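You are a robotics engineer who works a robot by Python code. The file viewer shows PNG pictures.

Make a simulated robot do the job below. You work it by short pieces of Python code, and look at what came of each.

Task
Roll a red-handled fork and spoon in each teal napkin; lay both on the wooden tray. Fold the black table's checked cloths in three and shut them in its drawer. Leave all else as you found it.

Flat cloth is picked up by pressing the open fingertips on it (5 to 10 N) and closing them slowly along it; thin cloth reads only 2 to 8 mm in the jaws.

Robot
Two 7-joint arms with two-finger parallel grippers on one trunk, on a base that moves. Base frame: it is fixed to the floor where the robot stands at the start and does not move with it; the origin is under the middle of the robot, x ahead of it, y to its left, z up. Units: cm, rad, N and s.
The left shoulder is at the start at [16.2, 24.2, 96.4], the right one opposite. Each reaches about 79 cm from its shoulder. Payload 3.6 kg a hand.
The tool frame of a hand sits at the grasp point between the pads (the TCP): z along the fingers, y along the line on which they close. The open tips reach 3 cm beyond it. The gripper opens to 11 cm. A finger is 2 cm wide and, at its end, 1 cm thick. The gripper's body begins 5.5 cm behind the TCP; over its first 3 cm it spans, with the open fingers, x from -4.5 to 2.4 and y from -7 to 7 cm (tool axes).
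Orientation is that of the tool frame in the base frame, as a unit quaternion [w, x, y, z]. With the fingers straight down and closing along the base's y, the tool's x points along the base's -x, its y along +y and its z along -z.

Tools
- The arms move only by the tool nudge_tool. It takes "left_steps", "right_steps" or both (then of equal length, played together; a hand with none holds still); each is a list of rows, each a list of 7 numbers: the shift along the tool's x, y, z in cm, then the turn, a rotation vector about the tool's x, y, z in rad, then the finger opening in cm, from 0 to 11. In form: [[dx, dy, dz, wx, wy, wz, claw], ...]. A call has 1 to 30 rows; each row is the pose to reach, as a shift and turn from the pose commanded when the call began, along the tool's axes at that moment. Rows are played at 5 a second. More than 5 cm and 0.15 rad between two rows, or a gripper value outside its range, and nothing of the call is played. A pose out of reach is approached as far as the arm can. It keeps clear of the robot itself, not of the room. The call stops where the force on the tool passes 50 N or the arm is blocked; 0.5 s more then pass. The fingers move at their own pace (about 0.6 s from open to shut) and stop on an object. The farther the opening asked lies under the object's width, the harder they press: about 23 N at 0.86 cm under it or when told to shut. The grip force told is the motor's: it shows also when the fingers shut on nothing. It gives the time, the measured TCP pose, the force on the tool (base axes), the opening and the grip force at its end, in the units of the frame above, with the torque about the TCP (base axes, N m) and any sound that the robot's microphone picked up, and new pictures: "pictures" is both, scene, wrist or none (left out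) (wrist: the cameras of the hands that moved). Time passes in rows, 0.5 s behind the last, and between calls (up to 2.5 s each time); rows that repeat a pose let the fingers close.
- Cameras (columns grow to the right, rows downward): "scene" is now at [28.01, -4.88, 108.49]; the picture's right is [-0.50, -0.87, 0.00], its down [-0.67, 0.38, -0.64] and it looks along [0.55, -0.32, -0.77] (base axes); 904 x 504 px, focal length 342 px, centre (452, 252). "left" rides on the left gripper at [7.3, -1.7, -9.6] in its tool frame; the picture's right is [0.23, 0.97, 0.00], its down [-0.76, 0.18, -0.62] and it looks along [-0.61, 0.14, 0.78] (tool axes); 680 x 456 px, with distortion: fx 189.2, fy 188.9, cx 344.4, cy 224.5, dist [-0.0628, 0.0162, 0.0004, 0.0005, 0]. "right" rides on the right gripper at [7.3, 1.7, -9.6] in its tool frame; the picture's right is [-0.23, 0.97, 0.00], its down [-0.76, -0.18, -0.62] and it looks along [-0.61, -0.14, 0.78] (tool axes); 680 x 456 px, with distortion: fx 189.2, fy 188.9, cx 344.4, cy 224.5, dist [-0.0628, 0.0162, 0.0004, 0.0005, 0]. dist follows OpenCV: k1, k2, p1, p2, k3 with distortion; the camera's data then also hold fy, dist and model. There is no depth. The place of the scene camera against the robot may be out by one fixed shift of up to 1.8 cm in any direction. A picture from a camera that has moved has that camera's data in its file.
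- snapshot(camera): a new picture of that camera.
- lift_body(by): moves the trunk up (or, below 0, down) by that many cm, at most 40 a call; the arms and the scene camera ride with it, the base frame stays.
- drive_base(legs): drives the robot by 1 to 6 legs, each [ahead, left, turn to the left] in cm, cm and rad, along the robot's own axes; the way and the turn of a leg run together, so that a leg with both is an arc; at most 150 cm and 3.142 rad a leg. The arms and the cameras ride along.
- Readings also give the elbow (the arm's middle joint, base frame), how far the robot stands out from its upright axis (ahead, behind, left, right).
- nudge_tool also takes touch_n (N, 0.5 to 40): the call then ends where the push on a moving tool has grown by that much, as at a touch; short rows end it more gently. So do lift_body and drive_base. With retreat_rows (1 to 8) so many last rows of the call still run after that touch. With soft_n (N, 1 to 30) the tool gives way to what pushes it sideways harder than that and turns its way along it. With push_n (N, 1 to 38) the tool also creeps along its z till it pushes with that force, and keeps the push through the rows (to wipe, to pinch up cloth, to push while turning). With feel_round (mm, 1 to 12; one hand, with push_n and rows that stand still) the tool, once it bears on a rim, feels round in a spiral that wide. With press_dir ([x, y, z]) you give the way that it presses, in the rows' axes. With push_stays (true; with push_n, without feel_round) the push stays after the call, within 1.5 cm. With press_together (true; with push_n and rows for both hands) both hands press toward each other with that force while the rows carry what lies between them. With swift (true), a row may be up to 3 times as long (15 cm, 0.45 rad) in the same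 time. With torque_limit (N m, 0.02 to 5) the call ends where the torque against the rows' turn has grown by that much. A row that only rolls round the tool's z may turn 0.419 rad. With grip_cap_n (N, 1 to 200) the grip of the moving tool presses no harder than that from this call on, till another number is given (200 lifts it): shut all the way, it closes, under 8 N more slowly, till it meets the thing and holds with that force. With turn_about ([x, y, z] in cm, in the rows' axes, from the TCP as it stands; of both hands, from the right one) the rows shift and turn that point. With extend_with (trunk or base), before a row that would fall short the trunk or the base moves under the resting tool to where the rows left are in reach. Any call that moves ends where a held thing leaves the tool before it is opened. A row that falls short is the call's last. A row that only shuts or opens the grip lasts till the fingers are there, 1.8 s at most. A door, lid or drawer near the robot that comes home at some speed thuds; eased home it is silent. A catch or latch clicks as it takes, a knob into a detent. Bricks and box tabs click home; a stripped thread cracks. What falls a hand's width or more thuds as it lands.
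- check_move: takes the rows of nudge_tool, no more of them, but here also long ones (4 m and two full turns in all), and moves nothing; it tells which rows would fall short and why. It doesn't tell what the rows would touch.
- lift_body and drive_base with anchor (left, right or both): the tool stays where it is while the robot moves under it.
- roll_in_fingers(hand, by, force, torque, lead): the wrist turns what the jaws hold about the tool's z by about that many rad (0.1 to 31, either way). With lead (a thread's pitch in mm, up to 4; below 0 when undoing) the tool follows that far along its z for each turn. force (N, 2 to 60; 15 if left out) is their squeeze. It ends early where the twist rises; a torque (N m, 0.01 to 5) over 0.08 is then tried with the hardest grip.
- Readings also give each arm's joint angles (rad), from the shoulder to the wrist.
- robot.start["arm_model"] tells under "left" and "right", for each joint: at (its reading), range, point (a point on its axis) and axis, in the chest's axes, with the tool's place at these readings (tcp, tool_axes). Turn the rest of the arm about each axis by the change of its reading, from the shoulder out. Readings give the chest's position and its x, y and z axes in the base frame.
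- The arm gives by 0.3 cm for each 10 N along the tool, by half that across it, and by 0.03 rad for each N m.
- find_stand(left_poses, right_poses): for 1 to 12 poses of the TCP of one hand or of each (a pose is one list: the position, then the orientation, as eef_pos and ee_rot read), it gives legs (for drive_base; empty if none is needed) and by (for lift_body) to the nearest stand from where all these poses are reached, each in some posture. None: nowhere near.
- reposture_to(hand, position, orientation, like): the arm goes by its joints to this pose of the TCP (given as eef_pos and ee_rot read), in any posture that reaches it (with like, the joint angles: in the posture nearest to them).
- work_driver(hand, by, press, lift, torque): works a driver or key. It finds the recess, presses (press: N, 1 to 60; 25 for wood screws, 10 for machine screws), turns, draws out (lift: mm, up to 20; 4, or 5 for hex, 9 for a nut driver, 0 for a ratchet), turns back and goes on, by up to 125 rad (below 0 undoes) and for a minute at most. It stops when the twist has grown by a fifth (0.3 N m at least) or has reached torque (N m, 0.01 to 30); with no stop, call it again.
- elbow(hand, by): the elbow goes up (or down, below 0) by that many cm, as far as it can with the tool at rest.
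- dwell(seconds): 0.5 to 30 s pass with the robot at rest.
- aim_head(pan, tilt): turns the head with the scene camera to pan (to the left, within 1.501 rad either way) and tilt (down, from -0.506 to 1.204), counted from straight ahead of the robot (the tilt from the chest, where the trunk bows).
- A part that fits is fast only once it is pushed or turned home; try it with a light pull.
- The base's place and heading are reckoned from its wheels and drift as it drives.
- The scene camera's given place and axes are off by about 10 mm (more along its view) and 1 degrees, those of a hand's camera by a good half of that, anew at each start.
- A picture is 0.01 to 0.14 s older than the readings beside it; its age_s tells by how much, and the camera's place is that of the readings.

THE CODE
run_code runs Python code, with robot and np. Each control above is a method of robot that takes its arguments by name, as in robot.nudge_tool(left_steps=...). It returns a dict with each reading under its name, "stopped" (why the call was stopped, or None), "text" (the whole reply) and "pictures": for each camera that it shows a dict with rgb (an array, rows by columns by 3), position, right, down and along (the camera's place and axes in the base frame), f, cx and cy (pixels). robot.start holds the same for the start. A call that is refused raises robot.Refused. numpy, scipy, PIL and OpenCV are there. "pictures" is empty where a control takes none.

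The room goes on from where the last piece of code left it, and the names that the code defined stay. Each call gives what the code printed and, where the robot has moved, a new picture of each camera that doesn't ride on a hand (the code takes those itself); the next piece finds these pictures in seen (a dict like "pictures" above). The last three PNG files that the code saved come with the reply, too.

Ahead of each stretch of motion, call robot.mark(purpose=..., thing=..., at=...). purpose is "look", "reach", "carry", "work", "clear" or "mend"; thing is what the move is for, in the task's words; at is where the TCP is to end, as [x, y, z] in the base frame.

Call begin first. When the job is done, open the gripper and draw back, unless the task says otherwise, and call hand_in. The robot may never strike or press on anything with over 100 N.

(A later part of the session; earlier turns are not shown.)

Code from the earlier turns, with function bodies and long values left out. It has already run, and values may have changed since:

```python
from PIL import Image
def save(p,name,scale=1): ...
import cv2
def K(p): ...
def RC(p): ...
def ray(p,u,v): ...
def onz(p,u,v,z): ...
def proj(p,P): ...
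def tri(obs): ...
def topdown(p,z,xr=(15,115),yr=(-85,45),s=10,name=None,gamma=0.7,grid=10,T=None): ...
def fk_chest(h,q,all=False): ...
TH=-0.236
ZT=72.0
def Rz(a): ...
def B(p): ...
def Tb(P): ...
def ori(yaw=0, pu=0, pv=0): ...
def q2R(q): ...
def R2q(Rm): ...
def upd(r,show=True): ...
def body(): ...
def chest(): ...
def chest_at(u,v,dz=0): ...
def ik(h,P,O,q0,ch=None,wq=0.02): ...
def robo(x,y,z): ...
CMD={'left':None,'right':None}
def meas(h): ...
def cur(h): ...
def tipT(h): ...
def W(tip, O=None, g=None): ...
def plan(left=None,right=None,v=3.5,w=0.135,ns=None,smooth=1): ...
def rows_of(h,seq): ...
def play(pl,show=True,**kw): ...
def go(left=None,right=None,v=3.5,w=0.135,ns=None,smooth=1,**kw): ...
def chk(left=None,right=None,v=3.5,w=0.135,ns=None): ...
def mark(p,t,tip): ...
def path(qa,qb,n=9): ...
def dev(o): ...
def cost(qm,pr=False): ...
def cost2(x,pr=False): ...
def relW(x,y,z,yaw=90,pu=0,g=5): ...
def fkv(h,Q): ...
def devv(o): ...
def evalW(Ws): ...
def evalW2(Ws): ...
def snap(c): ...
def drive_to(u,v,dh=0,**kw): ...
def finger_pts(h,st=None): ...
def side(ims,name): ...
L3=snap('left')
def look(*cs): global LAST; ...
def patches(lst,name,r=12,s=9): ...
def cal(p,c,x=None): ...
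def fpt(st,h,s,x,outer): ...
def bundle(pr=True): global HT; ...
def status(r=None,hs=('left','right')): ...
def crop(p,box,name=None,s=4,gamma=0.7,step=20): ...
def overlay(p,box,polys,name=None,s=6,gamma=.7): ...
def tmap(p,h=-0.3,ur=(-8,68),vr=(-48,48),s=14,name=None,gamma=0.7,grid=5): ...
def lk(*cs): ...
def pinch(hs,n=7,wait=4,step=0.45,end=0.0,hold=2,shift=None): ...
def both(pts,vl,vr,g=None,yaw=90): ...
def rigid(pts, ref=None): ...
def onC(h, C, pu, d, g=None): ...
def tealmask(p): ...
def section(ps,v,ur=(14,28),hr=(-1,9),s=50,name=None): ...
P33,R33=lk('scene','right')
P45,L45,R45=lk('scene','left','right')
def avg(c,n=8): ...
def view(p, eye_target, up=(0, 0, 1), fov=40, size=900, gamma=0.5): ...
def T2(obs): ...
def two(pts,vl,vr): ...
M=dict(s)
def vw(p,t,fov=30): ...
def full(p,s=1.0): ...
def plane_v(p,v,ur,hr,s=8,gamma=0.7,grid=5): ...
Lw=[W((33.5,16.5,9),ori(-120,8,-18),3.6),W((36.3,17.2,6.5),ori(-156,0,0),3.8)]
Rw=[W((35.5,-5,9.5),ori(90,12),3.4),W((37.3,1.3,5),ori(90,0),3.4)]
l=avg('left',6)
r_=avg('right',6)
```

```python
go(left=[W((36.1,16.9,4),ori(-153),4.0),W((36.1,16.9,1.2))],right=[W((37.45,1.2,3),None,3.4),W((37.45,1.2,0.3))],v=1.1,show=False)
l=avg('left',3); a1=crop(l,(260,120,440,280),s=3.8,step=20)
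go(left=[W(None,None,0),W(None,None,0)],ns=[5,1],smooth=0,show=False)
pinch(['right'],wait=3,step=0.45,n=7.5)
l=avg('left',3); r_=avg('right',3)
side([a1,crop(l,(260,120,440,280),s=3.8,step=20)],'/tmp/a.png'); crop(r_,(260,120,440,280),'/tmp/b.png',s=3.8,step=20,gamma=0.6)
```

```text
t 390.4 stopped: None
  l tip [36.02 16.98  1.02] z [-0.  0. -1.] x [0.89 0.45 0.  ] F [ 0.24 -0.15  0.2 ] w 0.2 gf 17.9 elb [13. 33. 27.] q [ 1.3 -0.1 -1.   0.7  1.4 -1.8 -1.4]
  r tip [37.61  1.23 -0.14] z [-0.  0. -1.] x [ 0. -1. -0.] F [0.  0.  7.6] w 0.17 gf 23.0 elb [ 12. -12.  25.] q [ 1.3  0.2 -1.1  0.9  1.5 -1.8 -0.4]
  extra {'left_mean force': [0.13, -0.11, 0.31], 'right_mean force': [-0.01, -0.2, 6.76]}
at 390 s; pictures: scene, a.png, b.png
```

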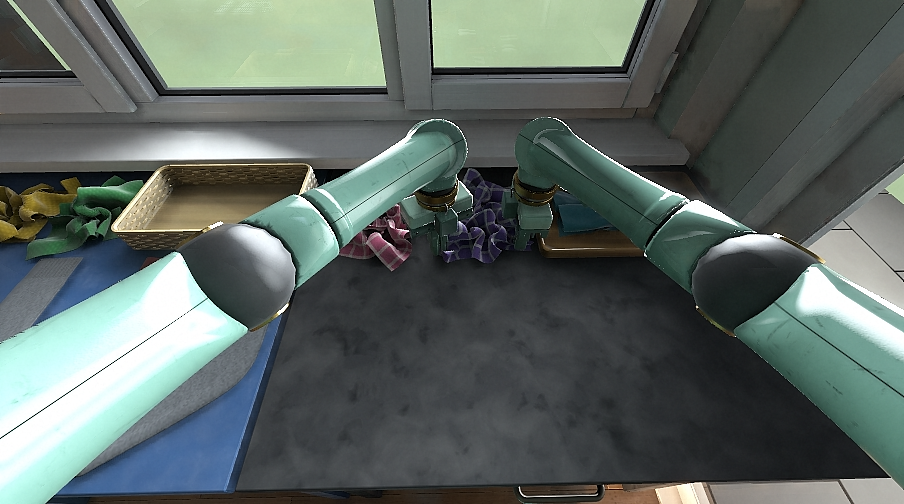

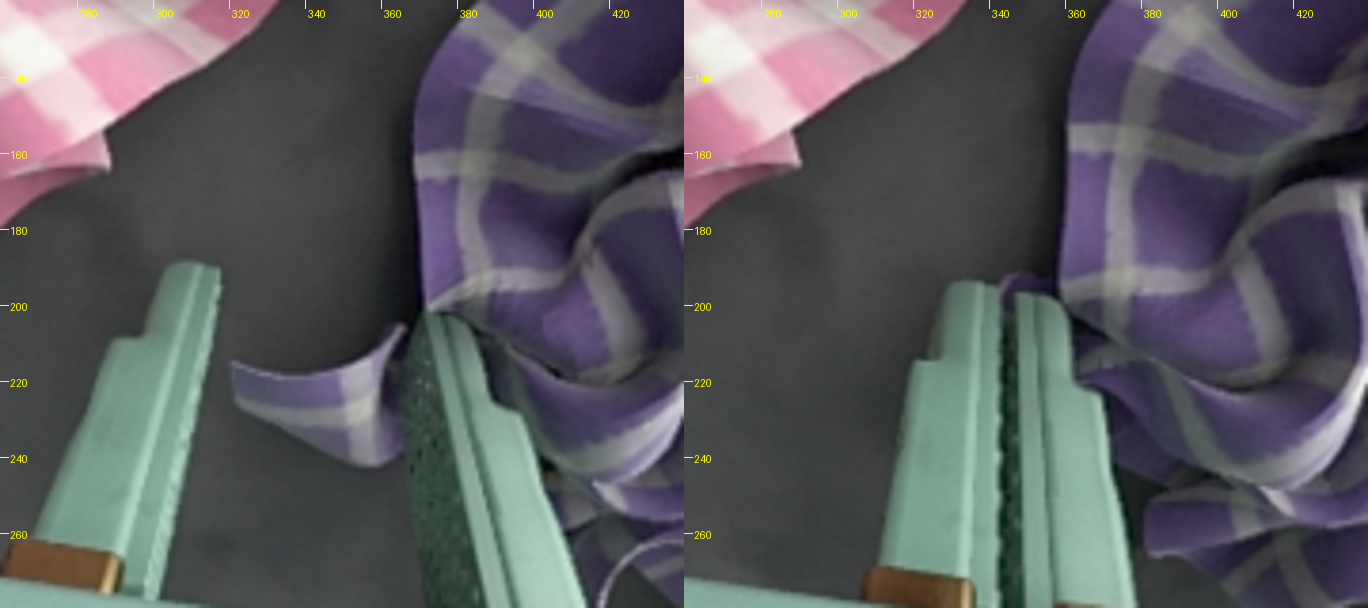

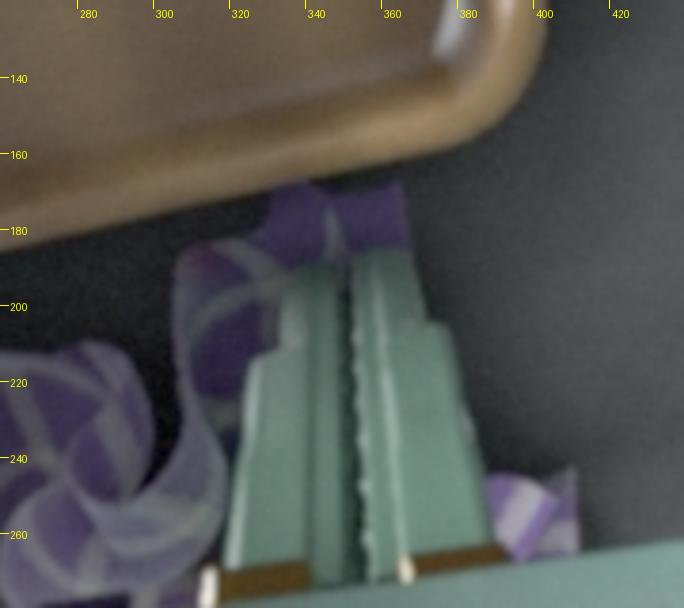

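```python
CMD['left']=CMD['right']=None
mark('work','purple checked cloth (lift and spread it)',(23,16,31))
Lw=[W((34.5,17,6.5),ori(-135,4)),W((29,16.5,17),ori(-105,10)),W((23,16,31),ori(-90,18))]
Rw=[W((35.5,0.3,6),ori(90,4)),W((29,-3.5,16.5),ori(90,10)),W((23,-6.5,30.6),ori(90,18))]
chk(Lw,Rw)
go(left=Lw,right=Rw,v=[2,3,3])
s=avg('scene',6); l=avg('left',3); r_=avg('right',3)
crop(s,(400,100,780,380),'/tmp/a.png',s=3,step=20,gamma=0.55)
side([crop(l,(240,100,460,300),s=3,step=20),crop(r_,(240,100,460,300),s=3,step=20)],'/tmp/b.png')
```

```text
12 rows: every row is in reach
t 392.6 stopped: stopped in row 9 (right hand): the held thing left the tool; the commanded pose is now the measured one
  l tip [29.65 16.5  15.9 ] z [ 0.16 -0.   -0.99] x [0.31 0.95 0.05] F [ 0.82 -0.01  0.4 ] w 0.2 gf 17.9 elb [14. 42. 29.] q [ 1.4  0.1 -1.1  1.5  1.9 -2.4  0.2]
  r tip [29.68 -3.09 15.14] z [ 0.16 -0.   -0.99] x [-0. -1.  0.] F [ 0.95 -0.08 -0.4 ] w 0.0 gf 17.7 elb [  9. -25.  30.] q [ 1.4  0.7 -1.1  1.8  1.9 -2.2  0.2]
at 393 s; pictures: scene, a.png, b.png
```

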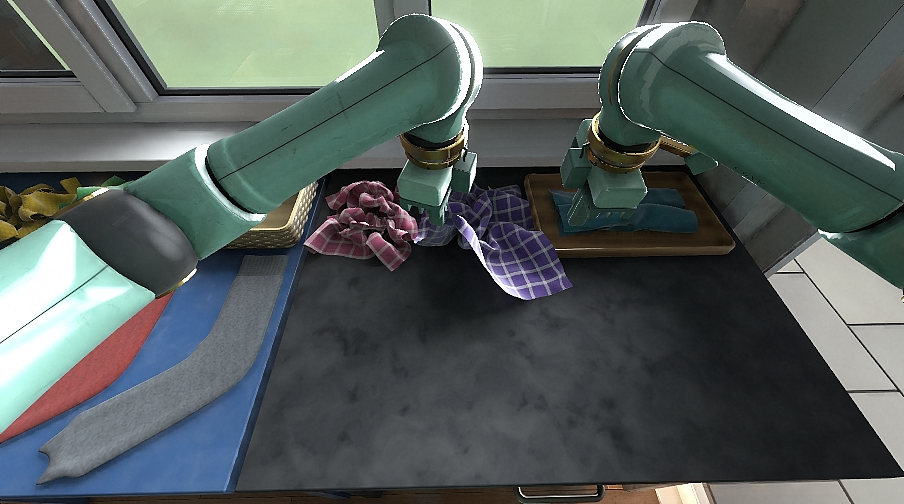

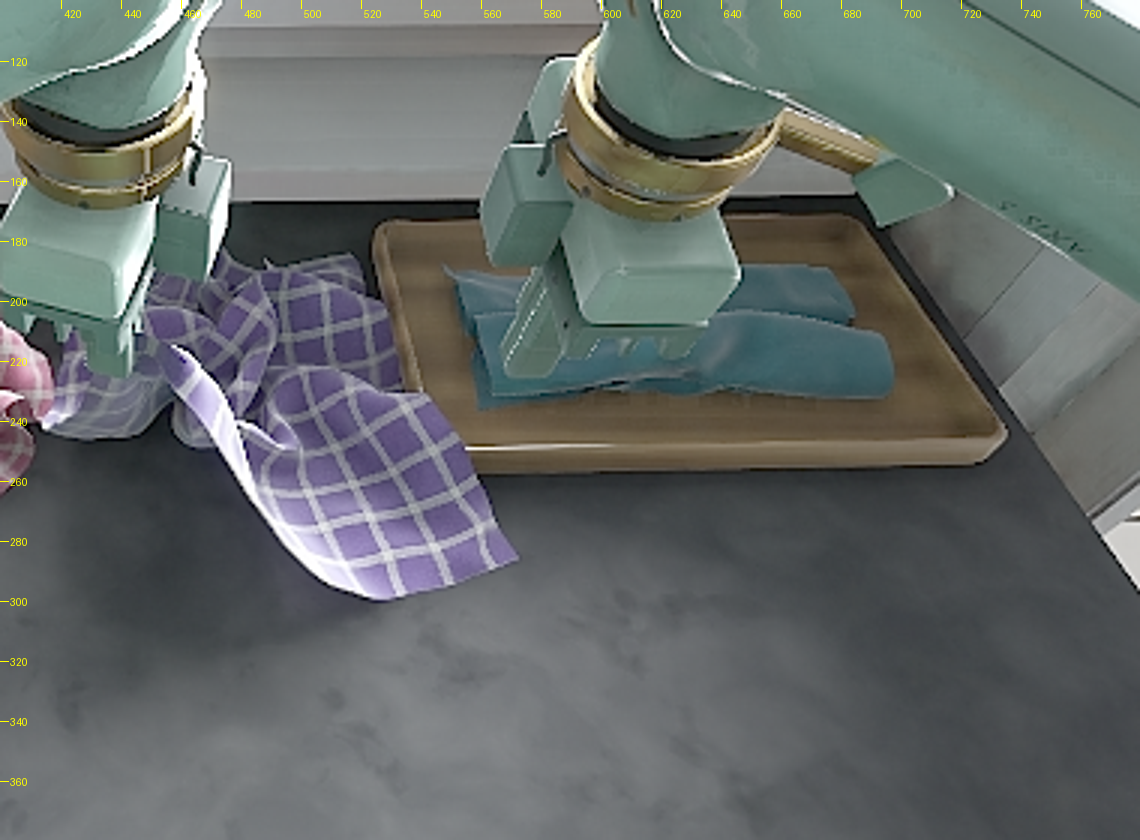

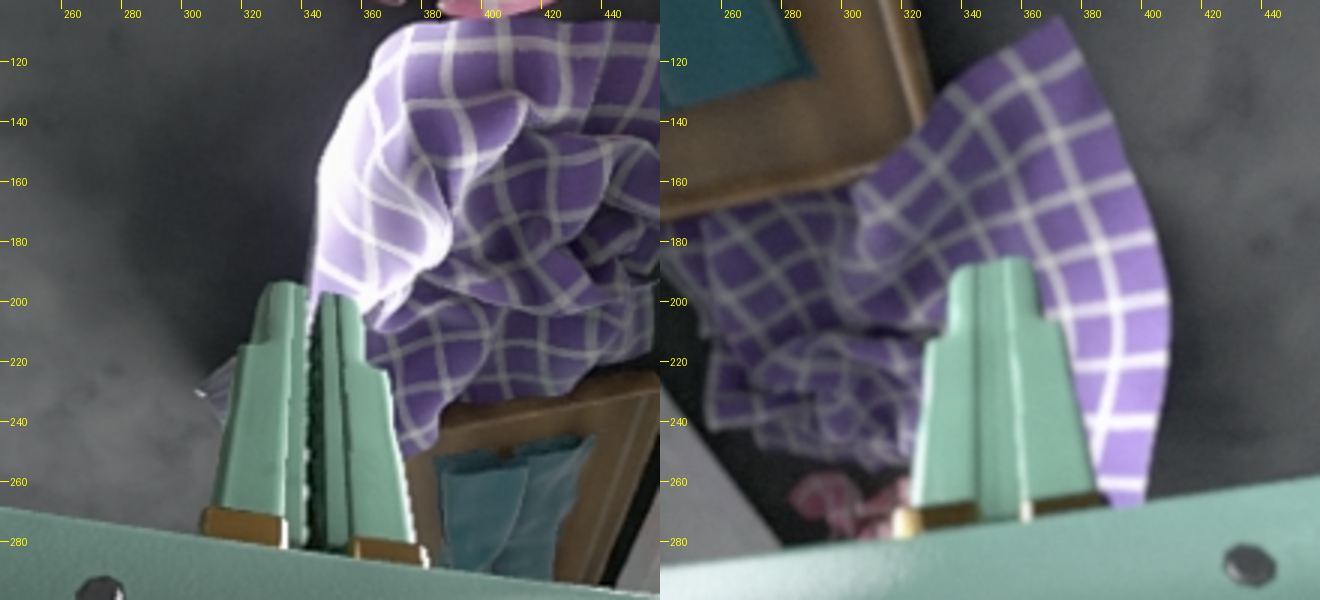

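```python
print('corner',T2([(s,572,286),(r_,373,106)]))
print('near edge',T2([(s,548,295),(r_,389,137)]),T2([(s,531,299),(r_,397,158)]))
print('side',T2([(s,563,270),(r_,355,114)]),T2([(s,556,256),(r_,337,126)]))
tmap(r_,0,(22,42),(-12,8),s=40,name='/tmp/a.png',grid=1)
```

```text
corner (array([28.2, -6.7, -0.4]), [0.01, 0.01])
near edge (array([26.7, -2.4, -0.9]), [0.09, 0.09]) (array([25.8,  0.7, -0.8]), [0.11, 0.11])
side (array([30.9, -6. ,  0.1]), [0.5, 0.5]) (array([33.5, -5.1,  0.7]), [0.59, 0.59])
at 393 s; pictures: a.png
```

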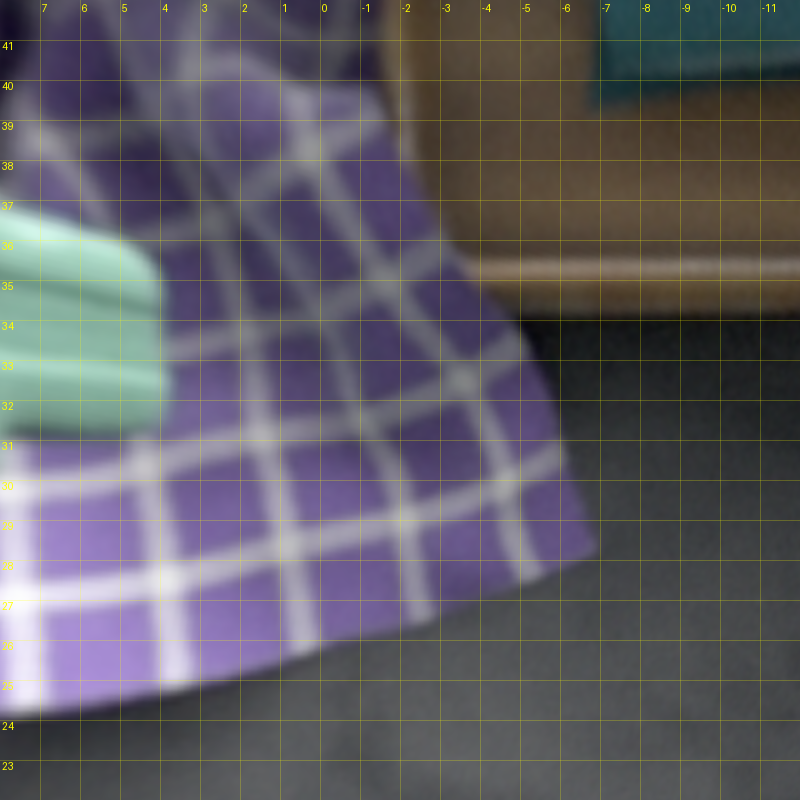

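```python
CMD['right']=None
mark('mend','purple checked cloth (pinch the slipped corner again)',(29.9,-4.3,0))
go(right=[W((29.9,-4.3,4),ori(111),4.2),W((29.9,-4.3,0.35))],v=[3,1.2],show=False)
r_=avg('right',3); a1=crop(r_,(260,120,440,280),s=3.8,step=20,gamma=0.6)
pinch(['right'],wait=3,step=0.42,n=9)
r_=avg('right',3); side([a1,crop(r_,(260,120,440,280),s=3.8,step=20,gamma=0.6)],'/tmp/a.png')
```

```text
t 403.5 stopped: None
  l tip [29.57 16.52 15.96] z [ 0.16 -0.   -0.99] x [0.31 0.95 0.05] F [0.37 0.19 0.3 ] w 0.2 gf 17.7 elb [14. 42. 29.] q [ 1.4  0.1 -1.1  1.5  1.9 -2.4  0.2]
  r tip [29.95 -4.29 -0.16] z [ 0. -0. -1.] x [ 0.36 -0.93  0.01] F [-0.93 -0.84 10.  ] w 0.57 gf 4.0 elb [  7. -22.  22.] q [ 1.1  0.5 -1.   1.4  1.6 -2.  -0.6]
  extra {'left_mean force': [0.05, -0.04, 0.3], 'right_mean force': [-0.54, -0.51, 8.57]}
at 404 s; pictures: scene, a.png
```

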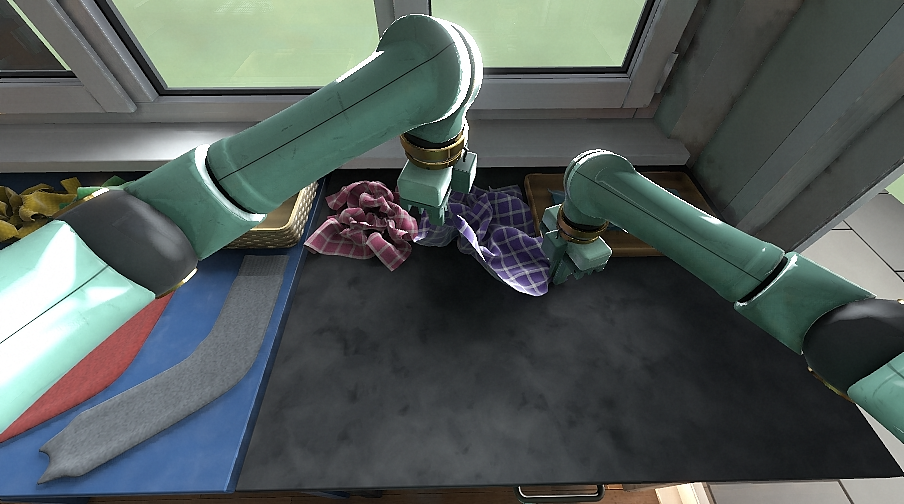

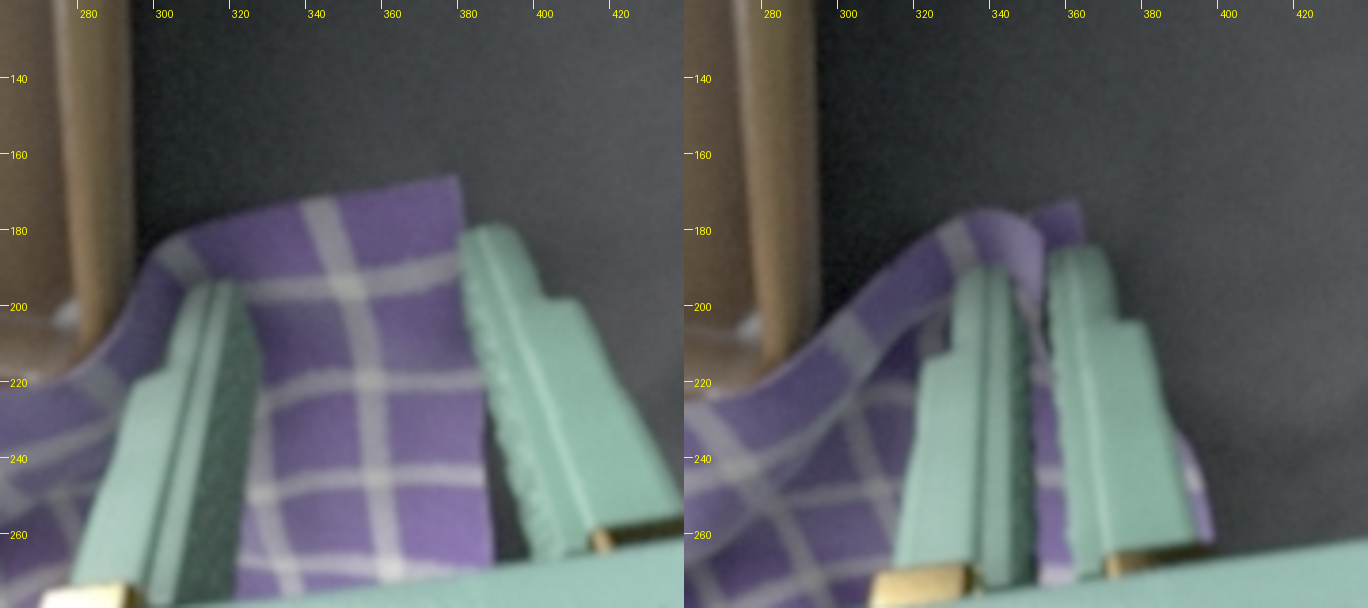

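```python
CMD['left']=CMD['right']=None
mark('work','purple checked cloth (lift and spread it)',(23,17,31))
go(right=[W((29.9,-4.3,0.9))],v=0.5,ns=[3],show=False)
Lw=[W((28.5,16.8,18),ori(-100,10)),W((26,17,23),ori(-92,14)),W((23,17.5,31),ori(-90,18))]
Rw=[W((29,-5,8),ori(103,4)),W((26,-6,20),ori(93,12)),W((23,-6.5,30.6),ori(90,18))]
go(left=Lw,right=Rw,v=[2.2,3,3])
s=avg('scene',6); l=avg('left',3); r_=avg('right',3)
crop(s,(400,100,780,380),'/tmp/a.png',s=3,step=20,gamma=0.55)
side([crop(l,(240,100,460,300),s=3,step=20),crop(r_,(240,100,460,300),s=3,step=20)],'/tmp/b.png')
```

```text
t 407.5 stopped: None
  l tip [22.95 17.47 31.03] z [ 0.3  -0.   -0.95] x [ 0.  1. -0.] F [-0.47 -0.63  0.  ] w 0.2 gf 17.4 elb [16. 45. 44.] q [ 1.9  0.3 -1.3  1.9  2.3 -2.4  0.9]
  r tip [22.98 -6.68 30.14] z [ 0.3   0.   -0.95] x [-0. -1. -0.] F [ 1.12  0.06 -0.9 ] w 0.2 gf 23.2 elb [  6. -32.  40.] q [ 1.8  0.9 -1.1  2.2  2.3 -2.3  0.4]
at 408 s; pictures: scene, a.png, b.png
```

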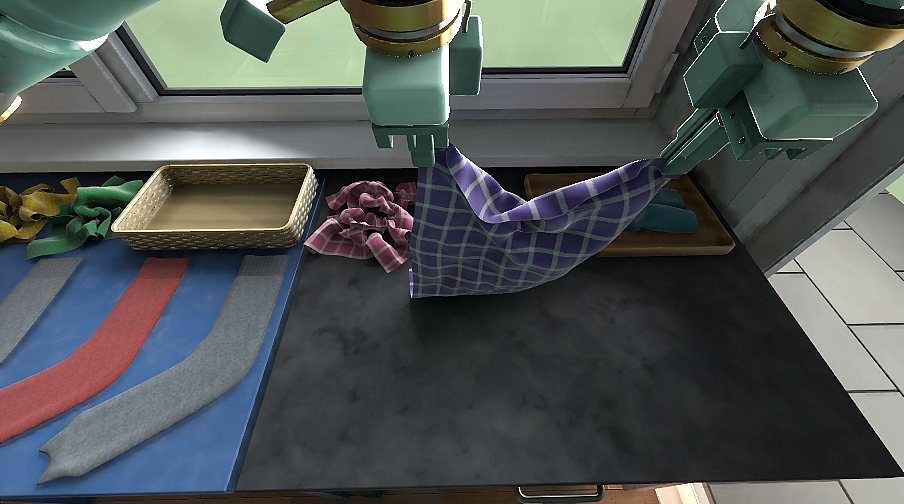

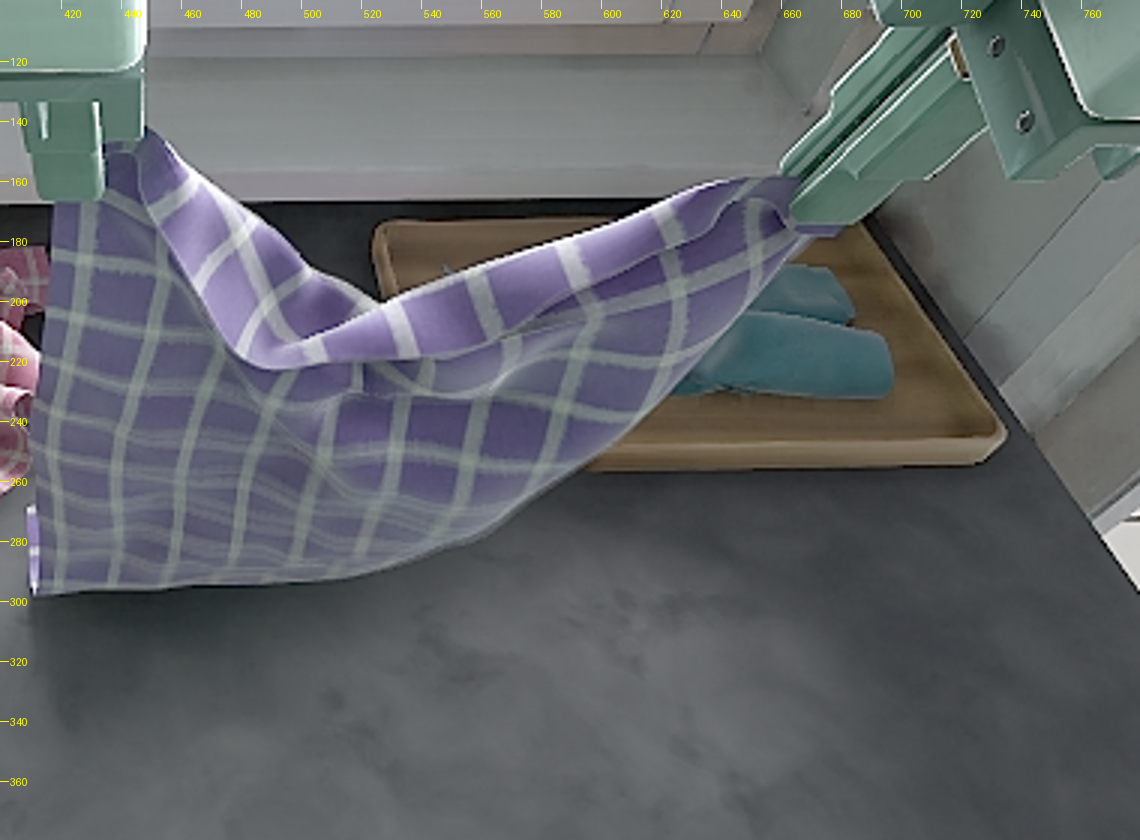

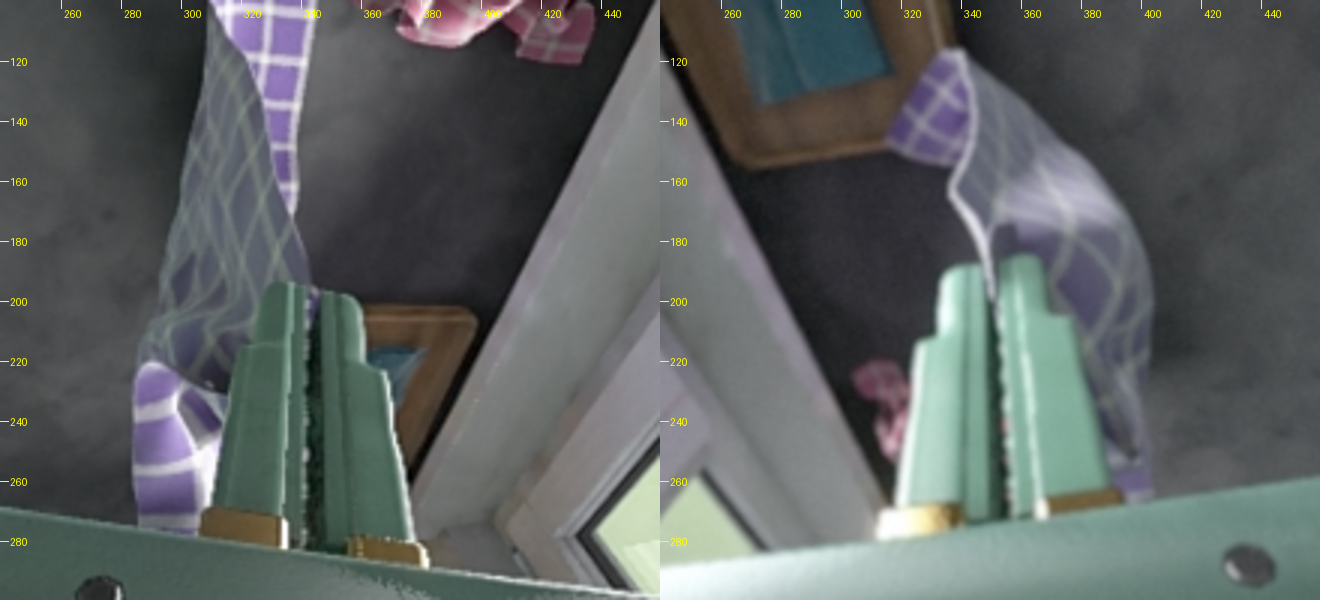

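```python
side([crop(l,(200,0,460,300),s=2.5,step=20),crop(r_,(240,60,460,300),s=3.1,step=20)],'/tmp/b.png')
for pu,u,h in [(25,19,39),(35,19,39),(35,21,40),(45,22,40)]:
    print(pu,u,h); chk([W((u,18.3,h),ori(-90,pu))],[W((u,-9.2,h),ori(90,pu))])
print('left low corner',Tb(onz(s,408,268,ZT)),'right low corner',Tb(onz(r_,315,147,ZT+0.5)),Tb(onz(r_,338,117,ZT+0.5)))
```

```text
25 19 39
3 rows: every row is in reach
35 19 39
3 rows: every row is in reach
35 21 40
3 rows: every row is in reach
45 22 40
4 rows: every row is in reach
left low corner [32.08 22.42  0.  ] right low corner [41.56 -2.07  0.5 ] [34.24 -7.45  0.5 ]
at 409 s; pictures: scene, b.png
```

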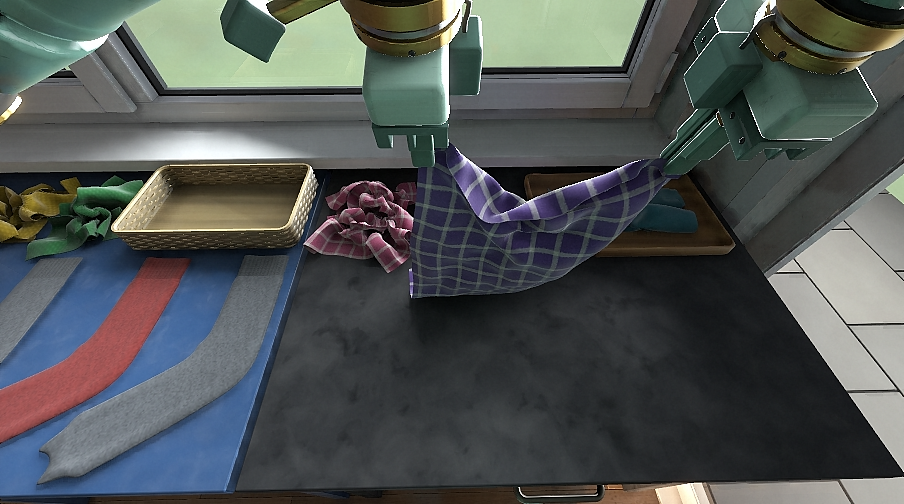

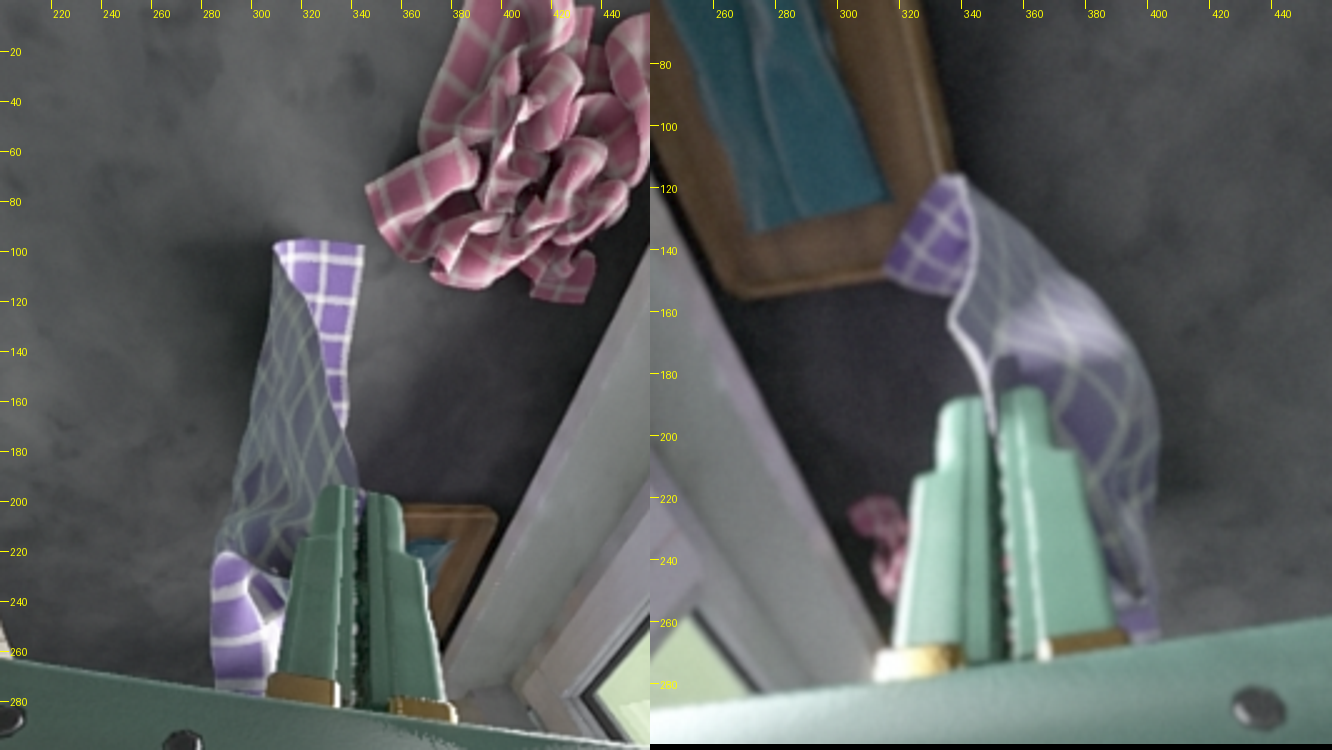

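```python
go(left=[W((20,18.2,38.5),ori(-90,30))],right=[W((20,-9.0,38.5),ori(90,30))],v=1.6)
s=avg('scene',6); l=avg('left',4); r_=avg('right',4)
crop(s,(380,20,860,380),'/tmp/a.png',s=2.5,step=20,gamma=0.55)
side([crop(l,(200,40,460,300),s=2.7,step=20),crop(r_,(240,40,500,300),s=2.7,step=20)],'/tmp/b.png')
```

```text
t 411.1 stopped: None
  l tip [19.94 18.18 38.5 ] z [ 0.5   0.   -0.87] x [-0.  1.  0.] F [ 0.24 -0.15  0.  ] w 0.2 gf 18.1 elb [14. 46. 51.] q [ 2.1  0.3 -1.3  2.   2.4 -2.4  1. ]
  r tip [19.99 -9.25 38.11] z [ 0.49  0.01 -0.87] x [ 0.01 -1.   -0.01] F [ 0.83  0.4  -1.1 ] w 0.2 gf 22.9 elb [  2. -34.  44.] q [ 1.9  1.  -1.   2.3  2.4 -2.3  0.5]
at 412 s; pictures: scene, a.png, b.png
```

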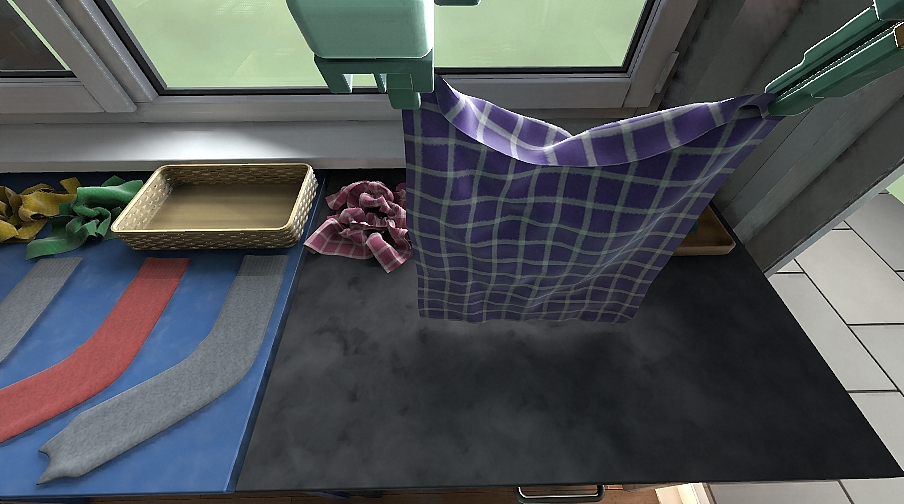

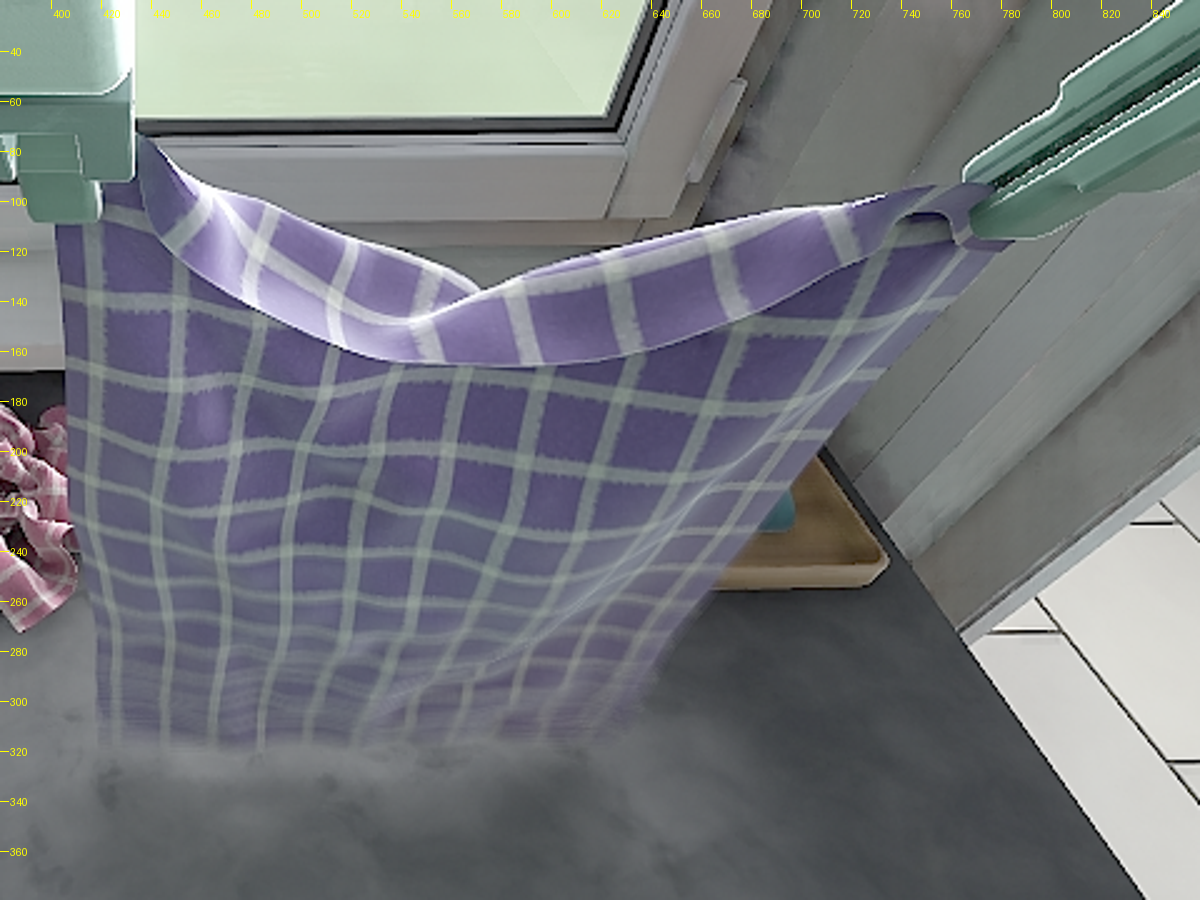

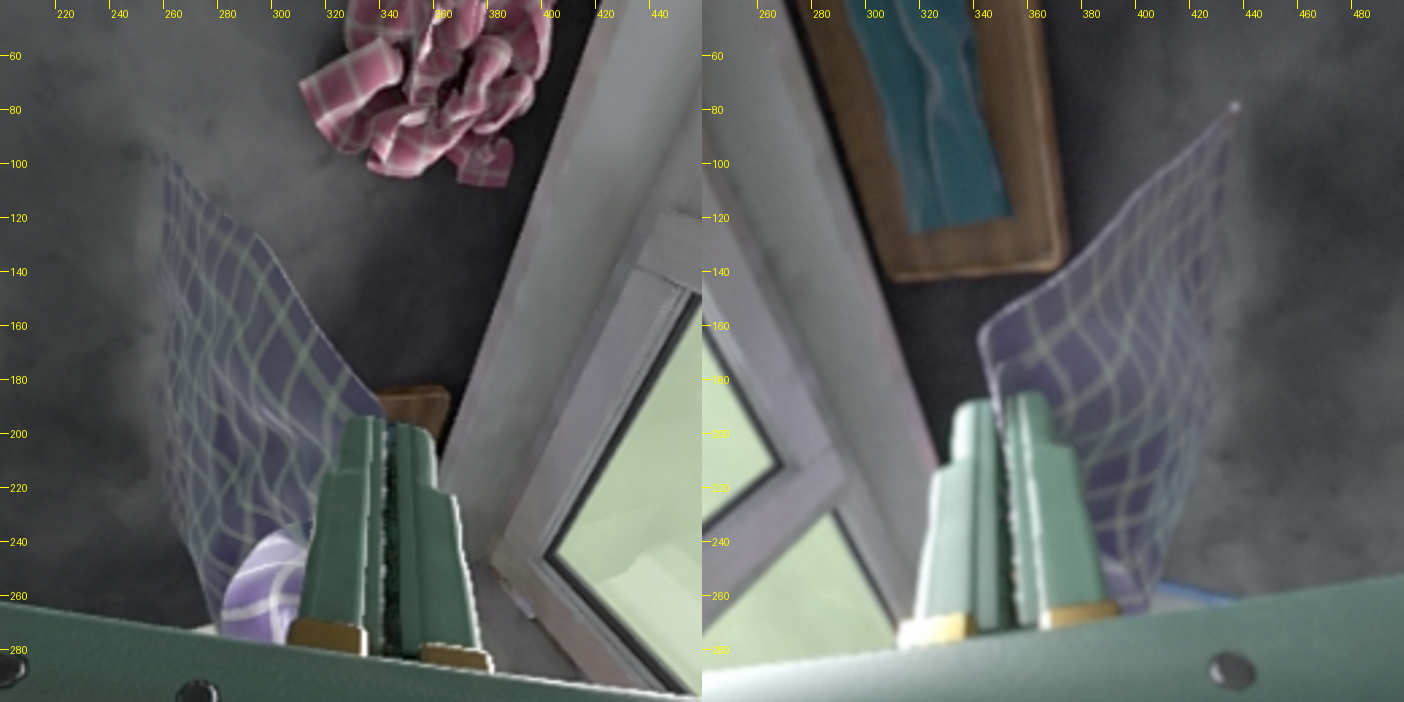

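```python
s=lk('scene'); l=lk('left'); r_=lk('right')
def plane_u(p,u,vr,hr,s=20,gamma=0.6,grid=5):
    vs=np.arange(vr[1],vr[0],-1/s); hs=np.arange(hr[1],hr[0],-1/s); V,H=np.meshgrid(vs,hs)
    P=(Rz(TH)@np.stack([np.full(V.size,u),V.ravel(),H.ravel()])).T+B([0,0,0])
    uv=proj(p,P).astype('float32'); a=((np.array(p['rgb'],float)/255).clip(0,1)**gamma*255).astype('float32')
    im=Image.fromarray(cv2.remap(a,uv[:,0].reshape(V.shape),uv[:,1].reshape(V.shape),cv2.INTER_CUBIC).clip(0,255).astype('uint8'))
    from PIL import ImageDraw; d=ImageDraw.Draw(im)
    for v in range(int(np.ceil(vr[0]/grid)*grid),int(vr[1]),grid): d.line([((vr[1]-v)*s,0),((vr[1]-v)*s,12)],fill=(255,255,0)); d.text(((vr[1]-v)*s+2,12),str(v),fill=(255,0,0))
    for h in range(int(np.ceil(hr[0]/grid)*grid),int(hr[1]),grid): d.line([(0,(hr[1]-h)*s),(12,(hr[1]-h)*s)],fill=(255,255,0)); d.text((14,(hr[1]-h)*s-4),str(h),fill=(255,0,0))
    return im
plane_u(s,20,(-17,25),(-3,43),s=24).save('/tmp/a.png')
side([crop(l,(220,60,400,300),s=3.5,step=20),crop(r_,(300,50,480,290),s=3.5,step=20)],'/tmp/b.png')
```

```text
at 413 s; pictures: a.png, b.png
```

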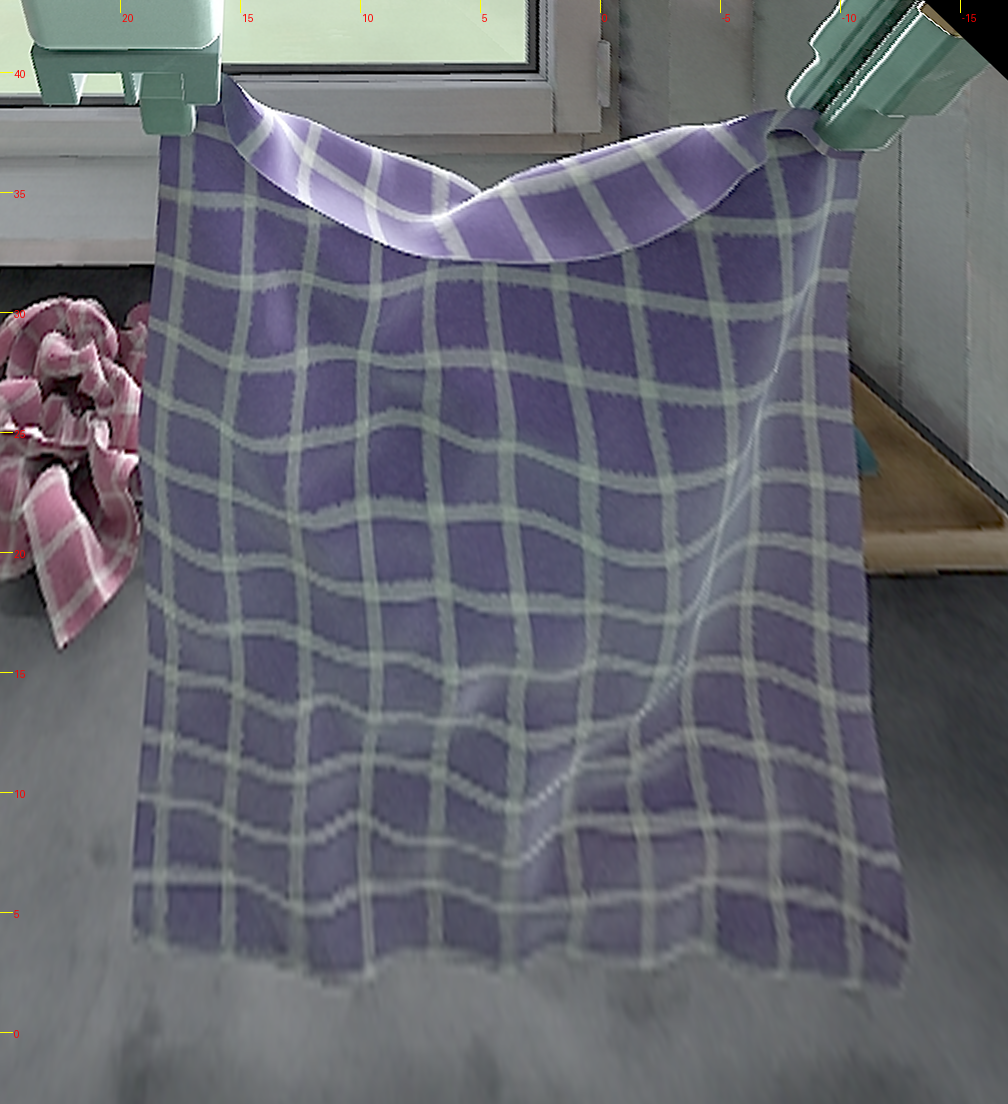

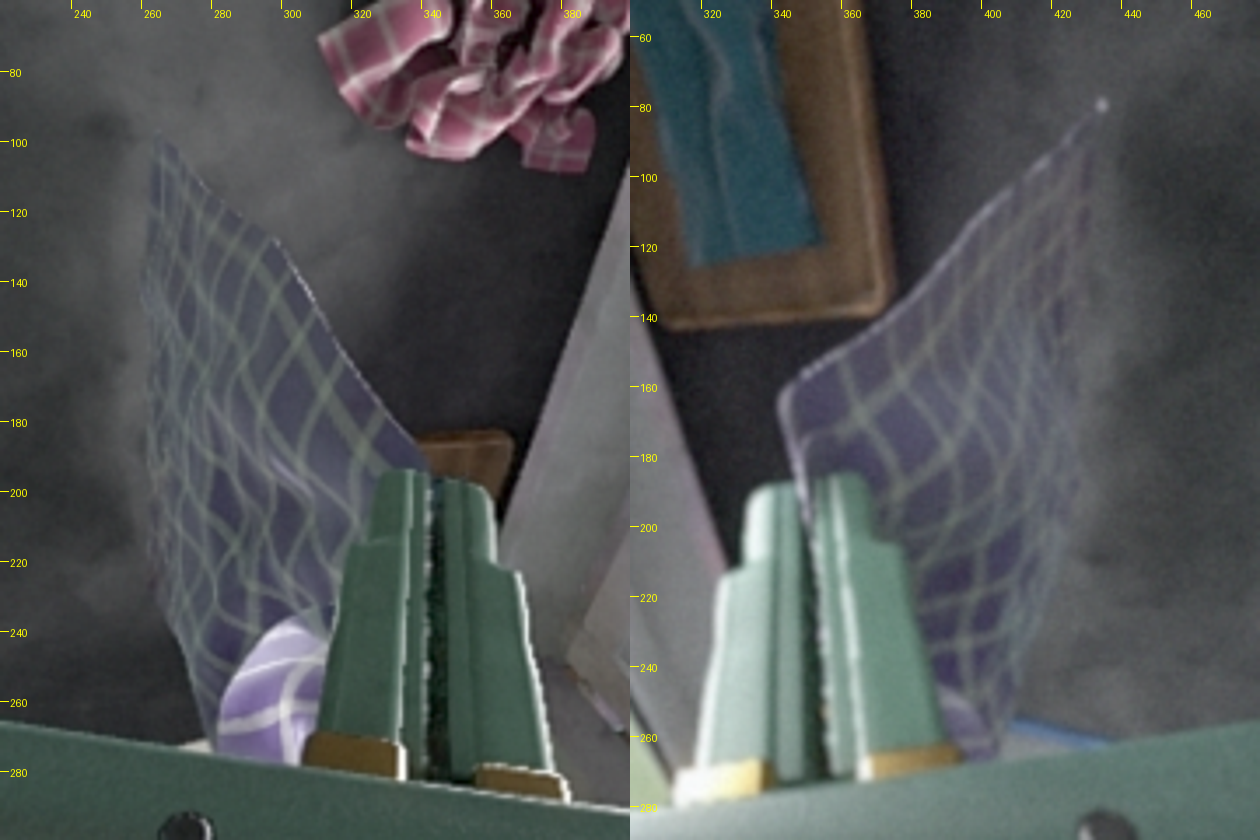

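```python
def px_of(p,t): return proj(p,B(t)[None])[0]
print(T2([(s,*px_of(s,(20,19.4,3.8))),(l,264,97)]),T2([(s,*px_of(s,(20,-12.7,2.0))),(r_,434,79)]))
pts=[(17.5,38,30),(17.5,35.3,30),(24,29.3,28),(30.5,22.6,25),(29.5,21,22),(22,14,12),(14,6.5,0),(8.5,1.6,-15)]
Lw=[W((u,19,h),ori(-90,p)) for u,h,p in pts]; Rw=[W((u,-9.8,h+0.3),ori(90,p)) for u,h,p in pts]
chk(Lw,Rw)
```

```text
(array([22.4, 19.7, -0.6]), [0.13, 0.13]) (array([ 20.2, -12.6,   2. ]), [0.2, 0.2])
19 rows: every row is in reach
at 413 s; pictures: scene
```

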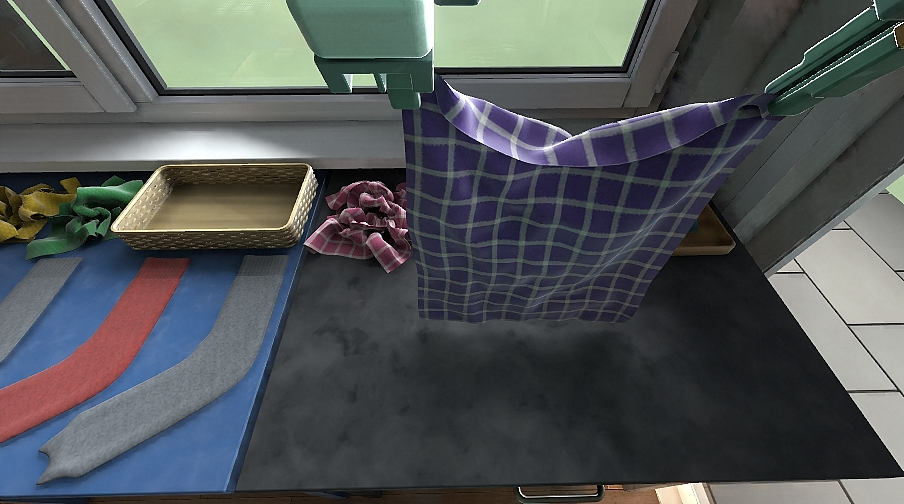

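```python
pts=[(30,39.5,30),(38.5,38.5,35),(38.3,35.8,35),(29.5,27.5,25),(19,17,10),(9,7.2,-8),(4.2,2.6,-20),(3.6,1.2,-22)]
Lw=[W((u,18.5,h+0.4),ori(-90,p)) for u,h,p in pts]; Rw=[W((u,-10.3,h),ori(90,p)) for u,h,p in pts]
chk(Lw,Rw)
```

```text
24 rows: every row is in reach
at 413 s; pictures: scene
```

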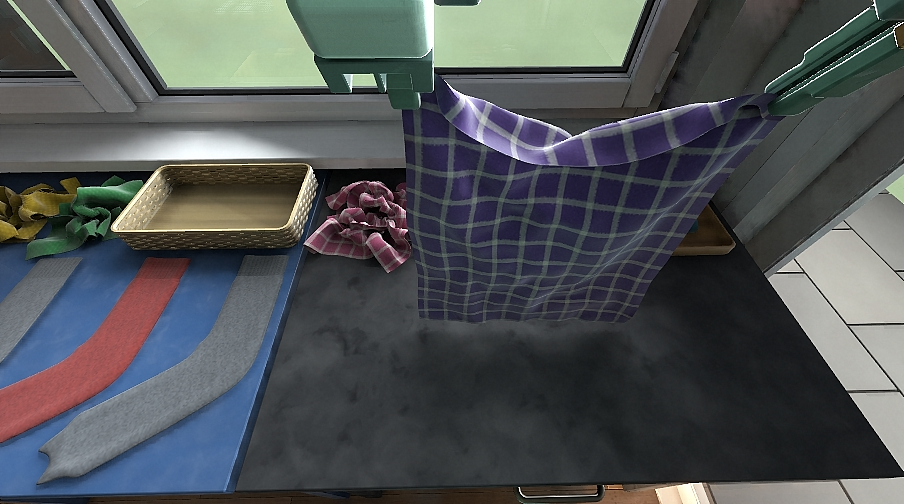

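```python
mark('work','purple checked cloth (lay it flat)',(3.6,18.5,1.6))
go(left=Lw[:6],right=Rw[:6],v=[2.0,1.7,0.9,2.2,2.6,2.4])
s=avg('scene',3); l=avg('left',3); r_=avg('right',3)
side([crop(l,(240,60,680,320),s=1.7,step=40),crop(r_,(20,60,460,320),s=1.7,step=40)],'/tmp/b.png')
```

```text
t 421.6 stopped: None
  l tip [ 8.9  18.45  7.59] z [-0.14 -0.   -0.99] x [ 0.  1. -0.] F [ 0.07 -0.29 -0.2 ] w 0.2 gf 17.9 elb [12. 47. 25.] q [ 1.3  0.3 -1.4  2.1  2.  -2.1  0.9]
  r tip [  8.96 -10.42   6.83] z [-0.14  0.   -0.99] x [ 0. -1. -0.] F [ 0.41 -0.   -0.3 ] w 0.2 gf 22.9 elb [ -3. -35.  29.] q [ 1.   1.1 -1.1  2.3  2.  -2.   0.2]
at 422 s; pictures: scene, b.png
```

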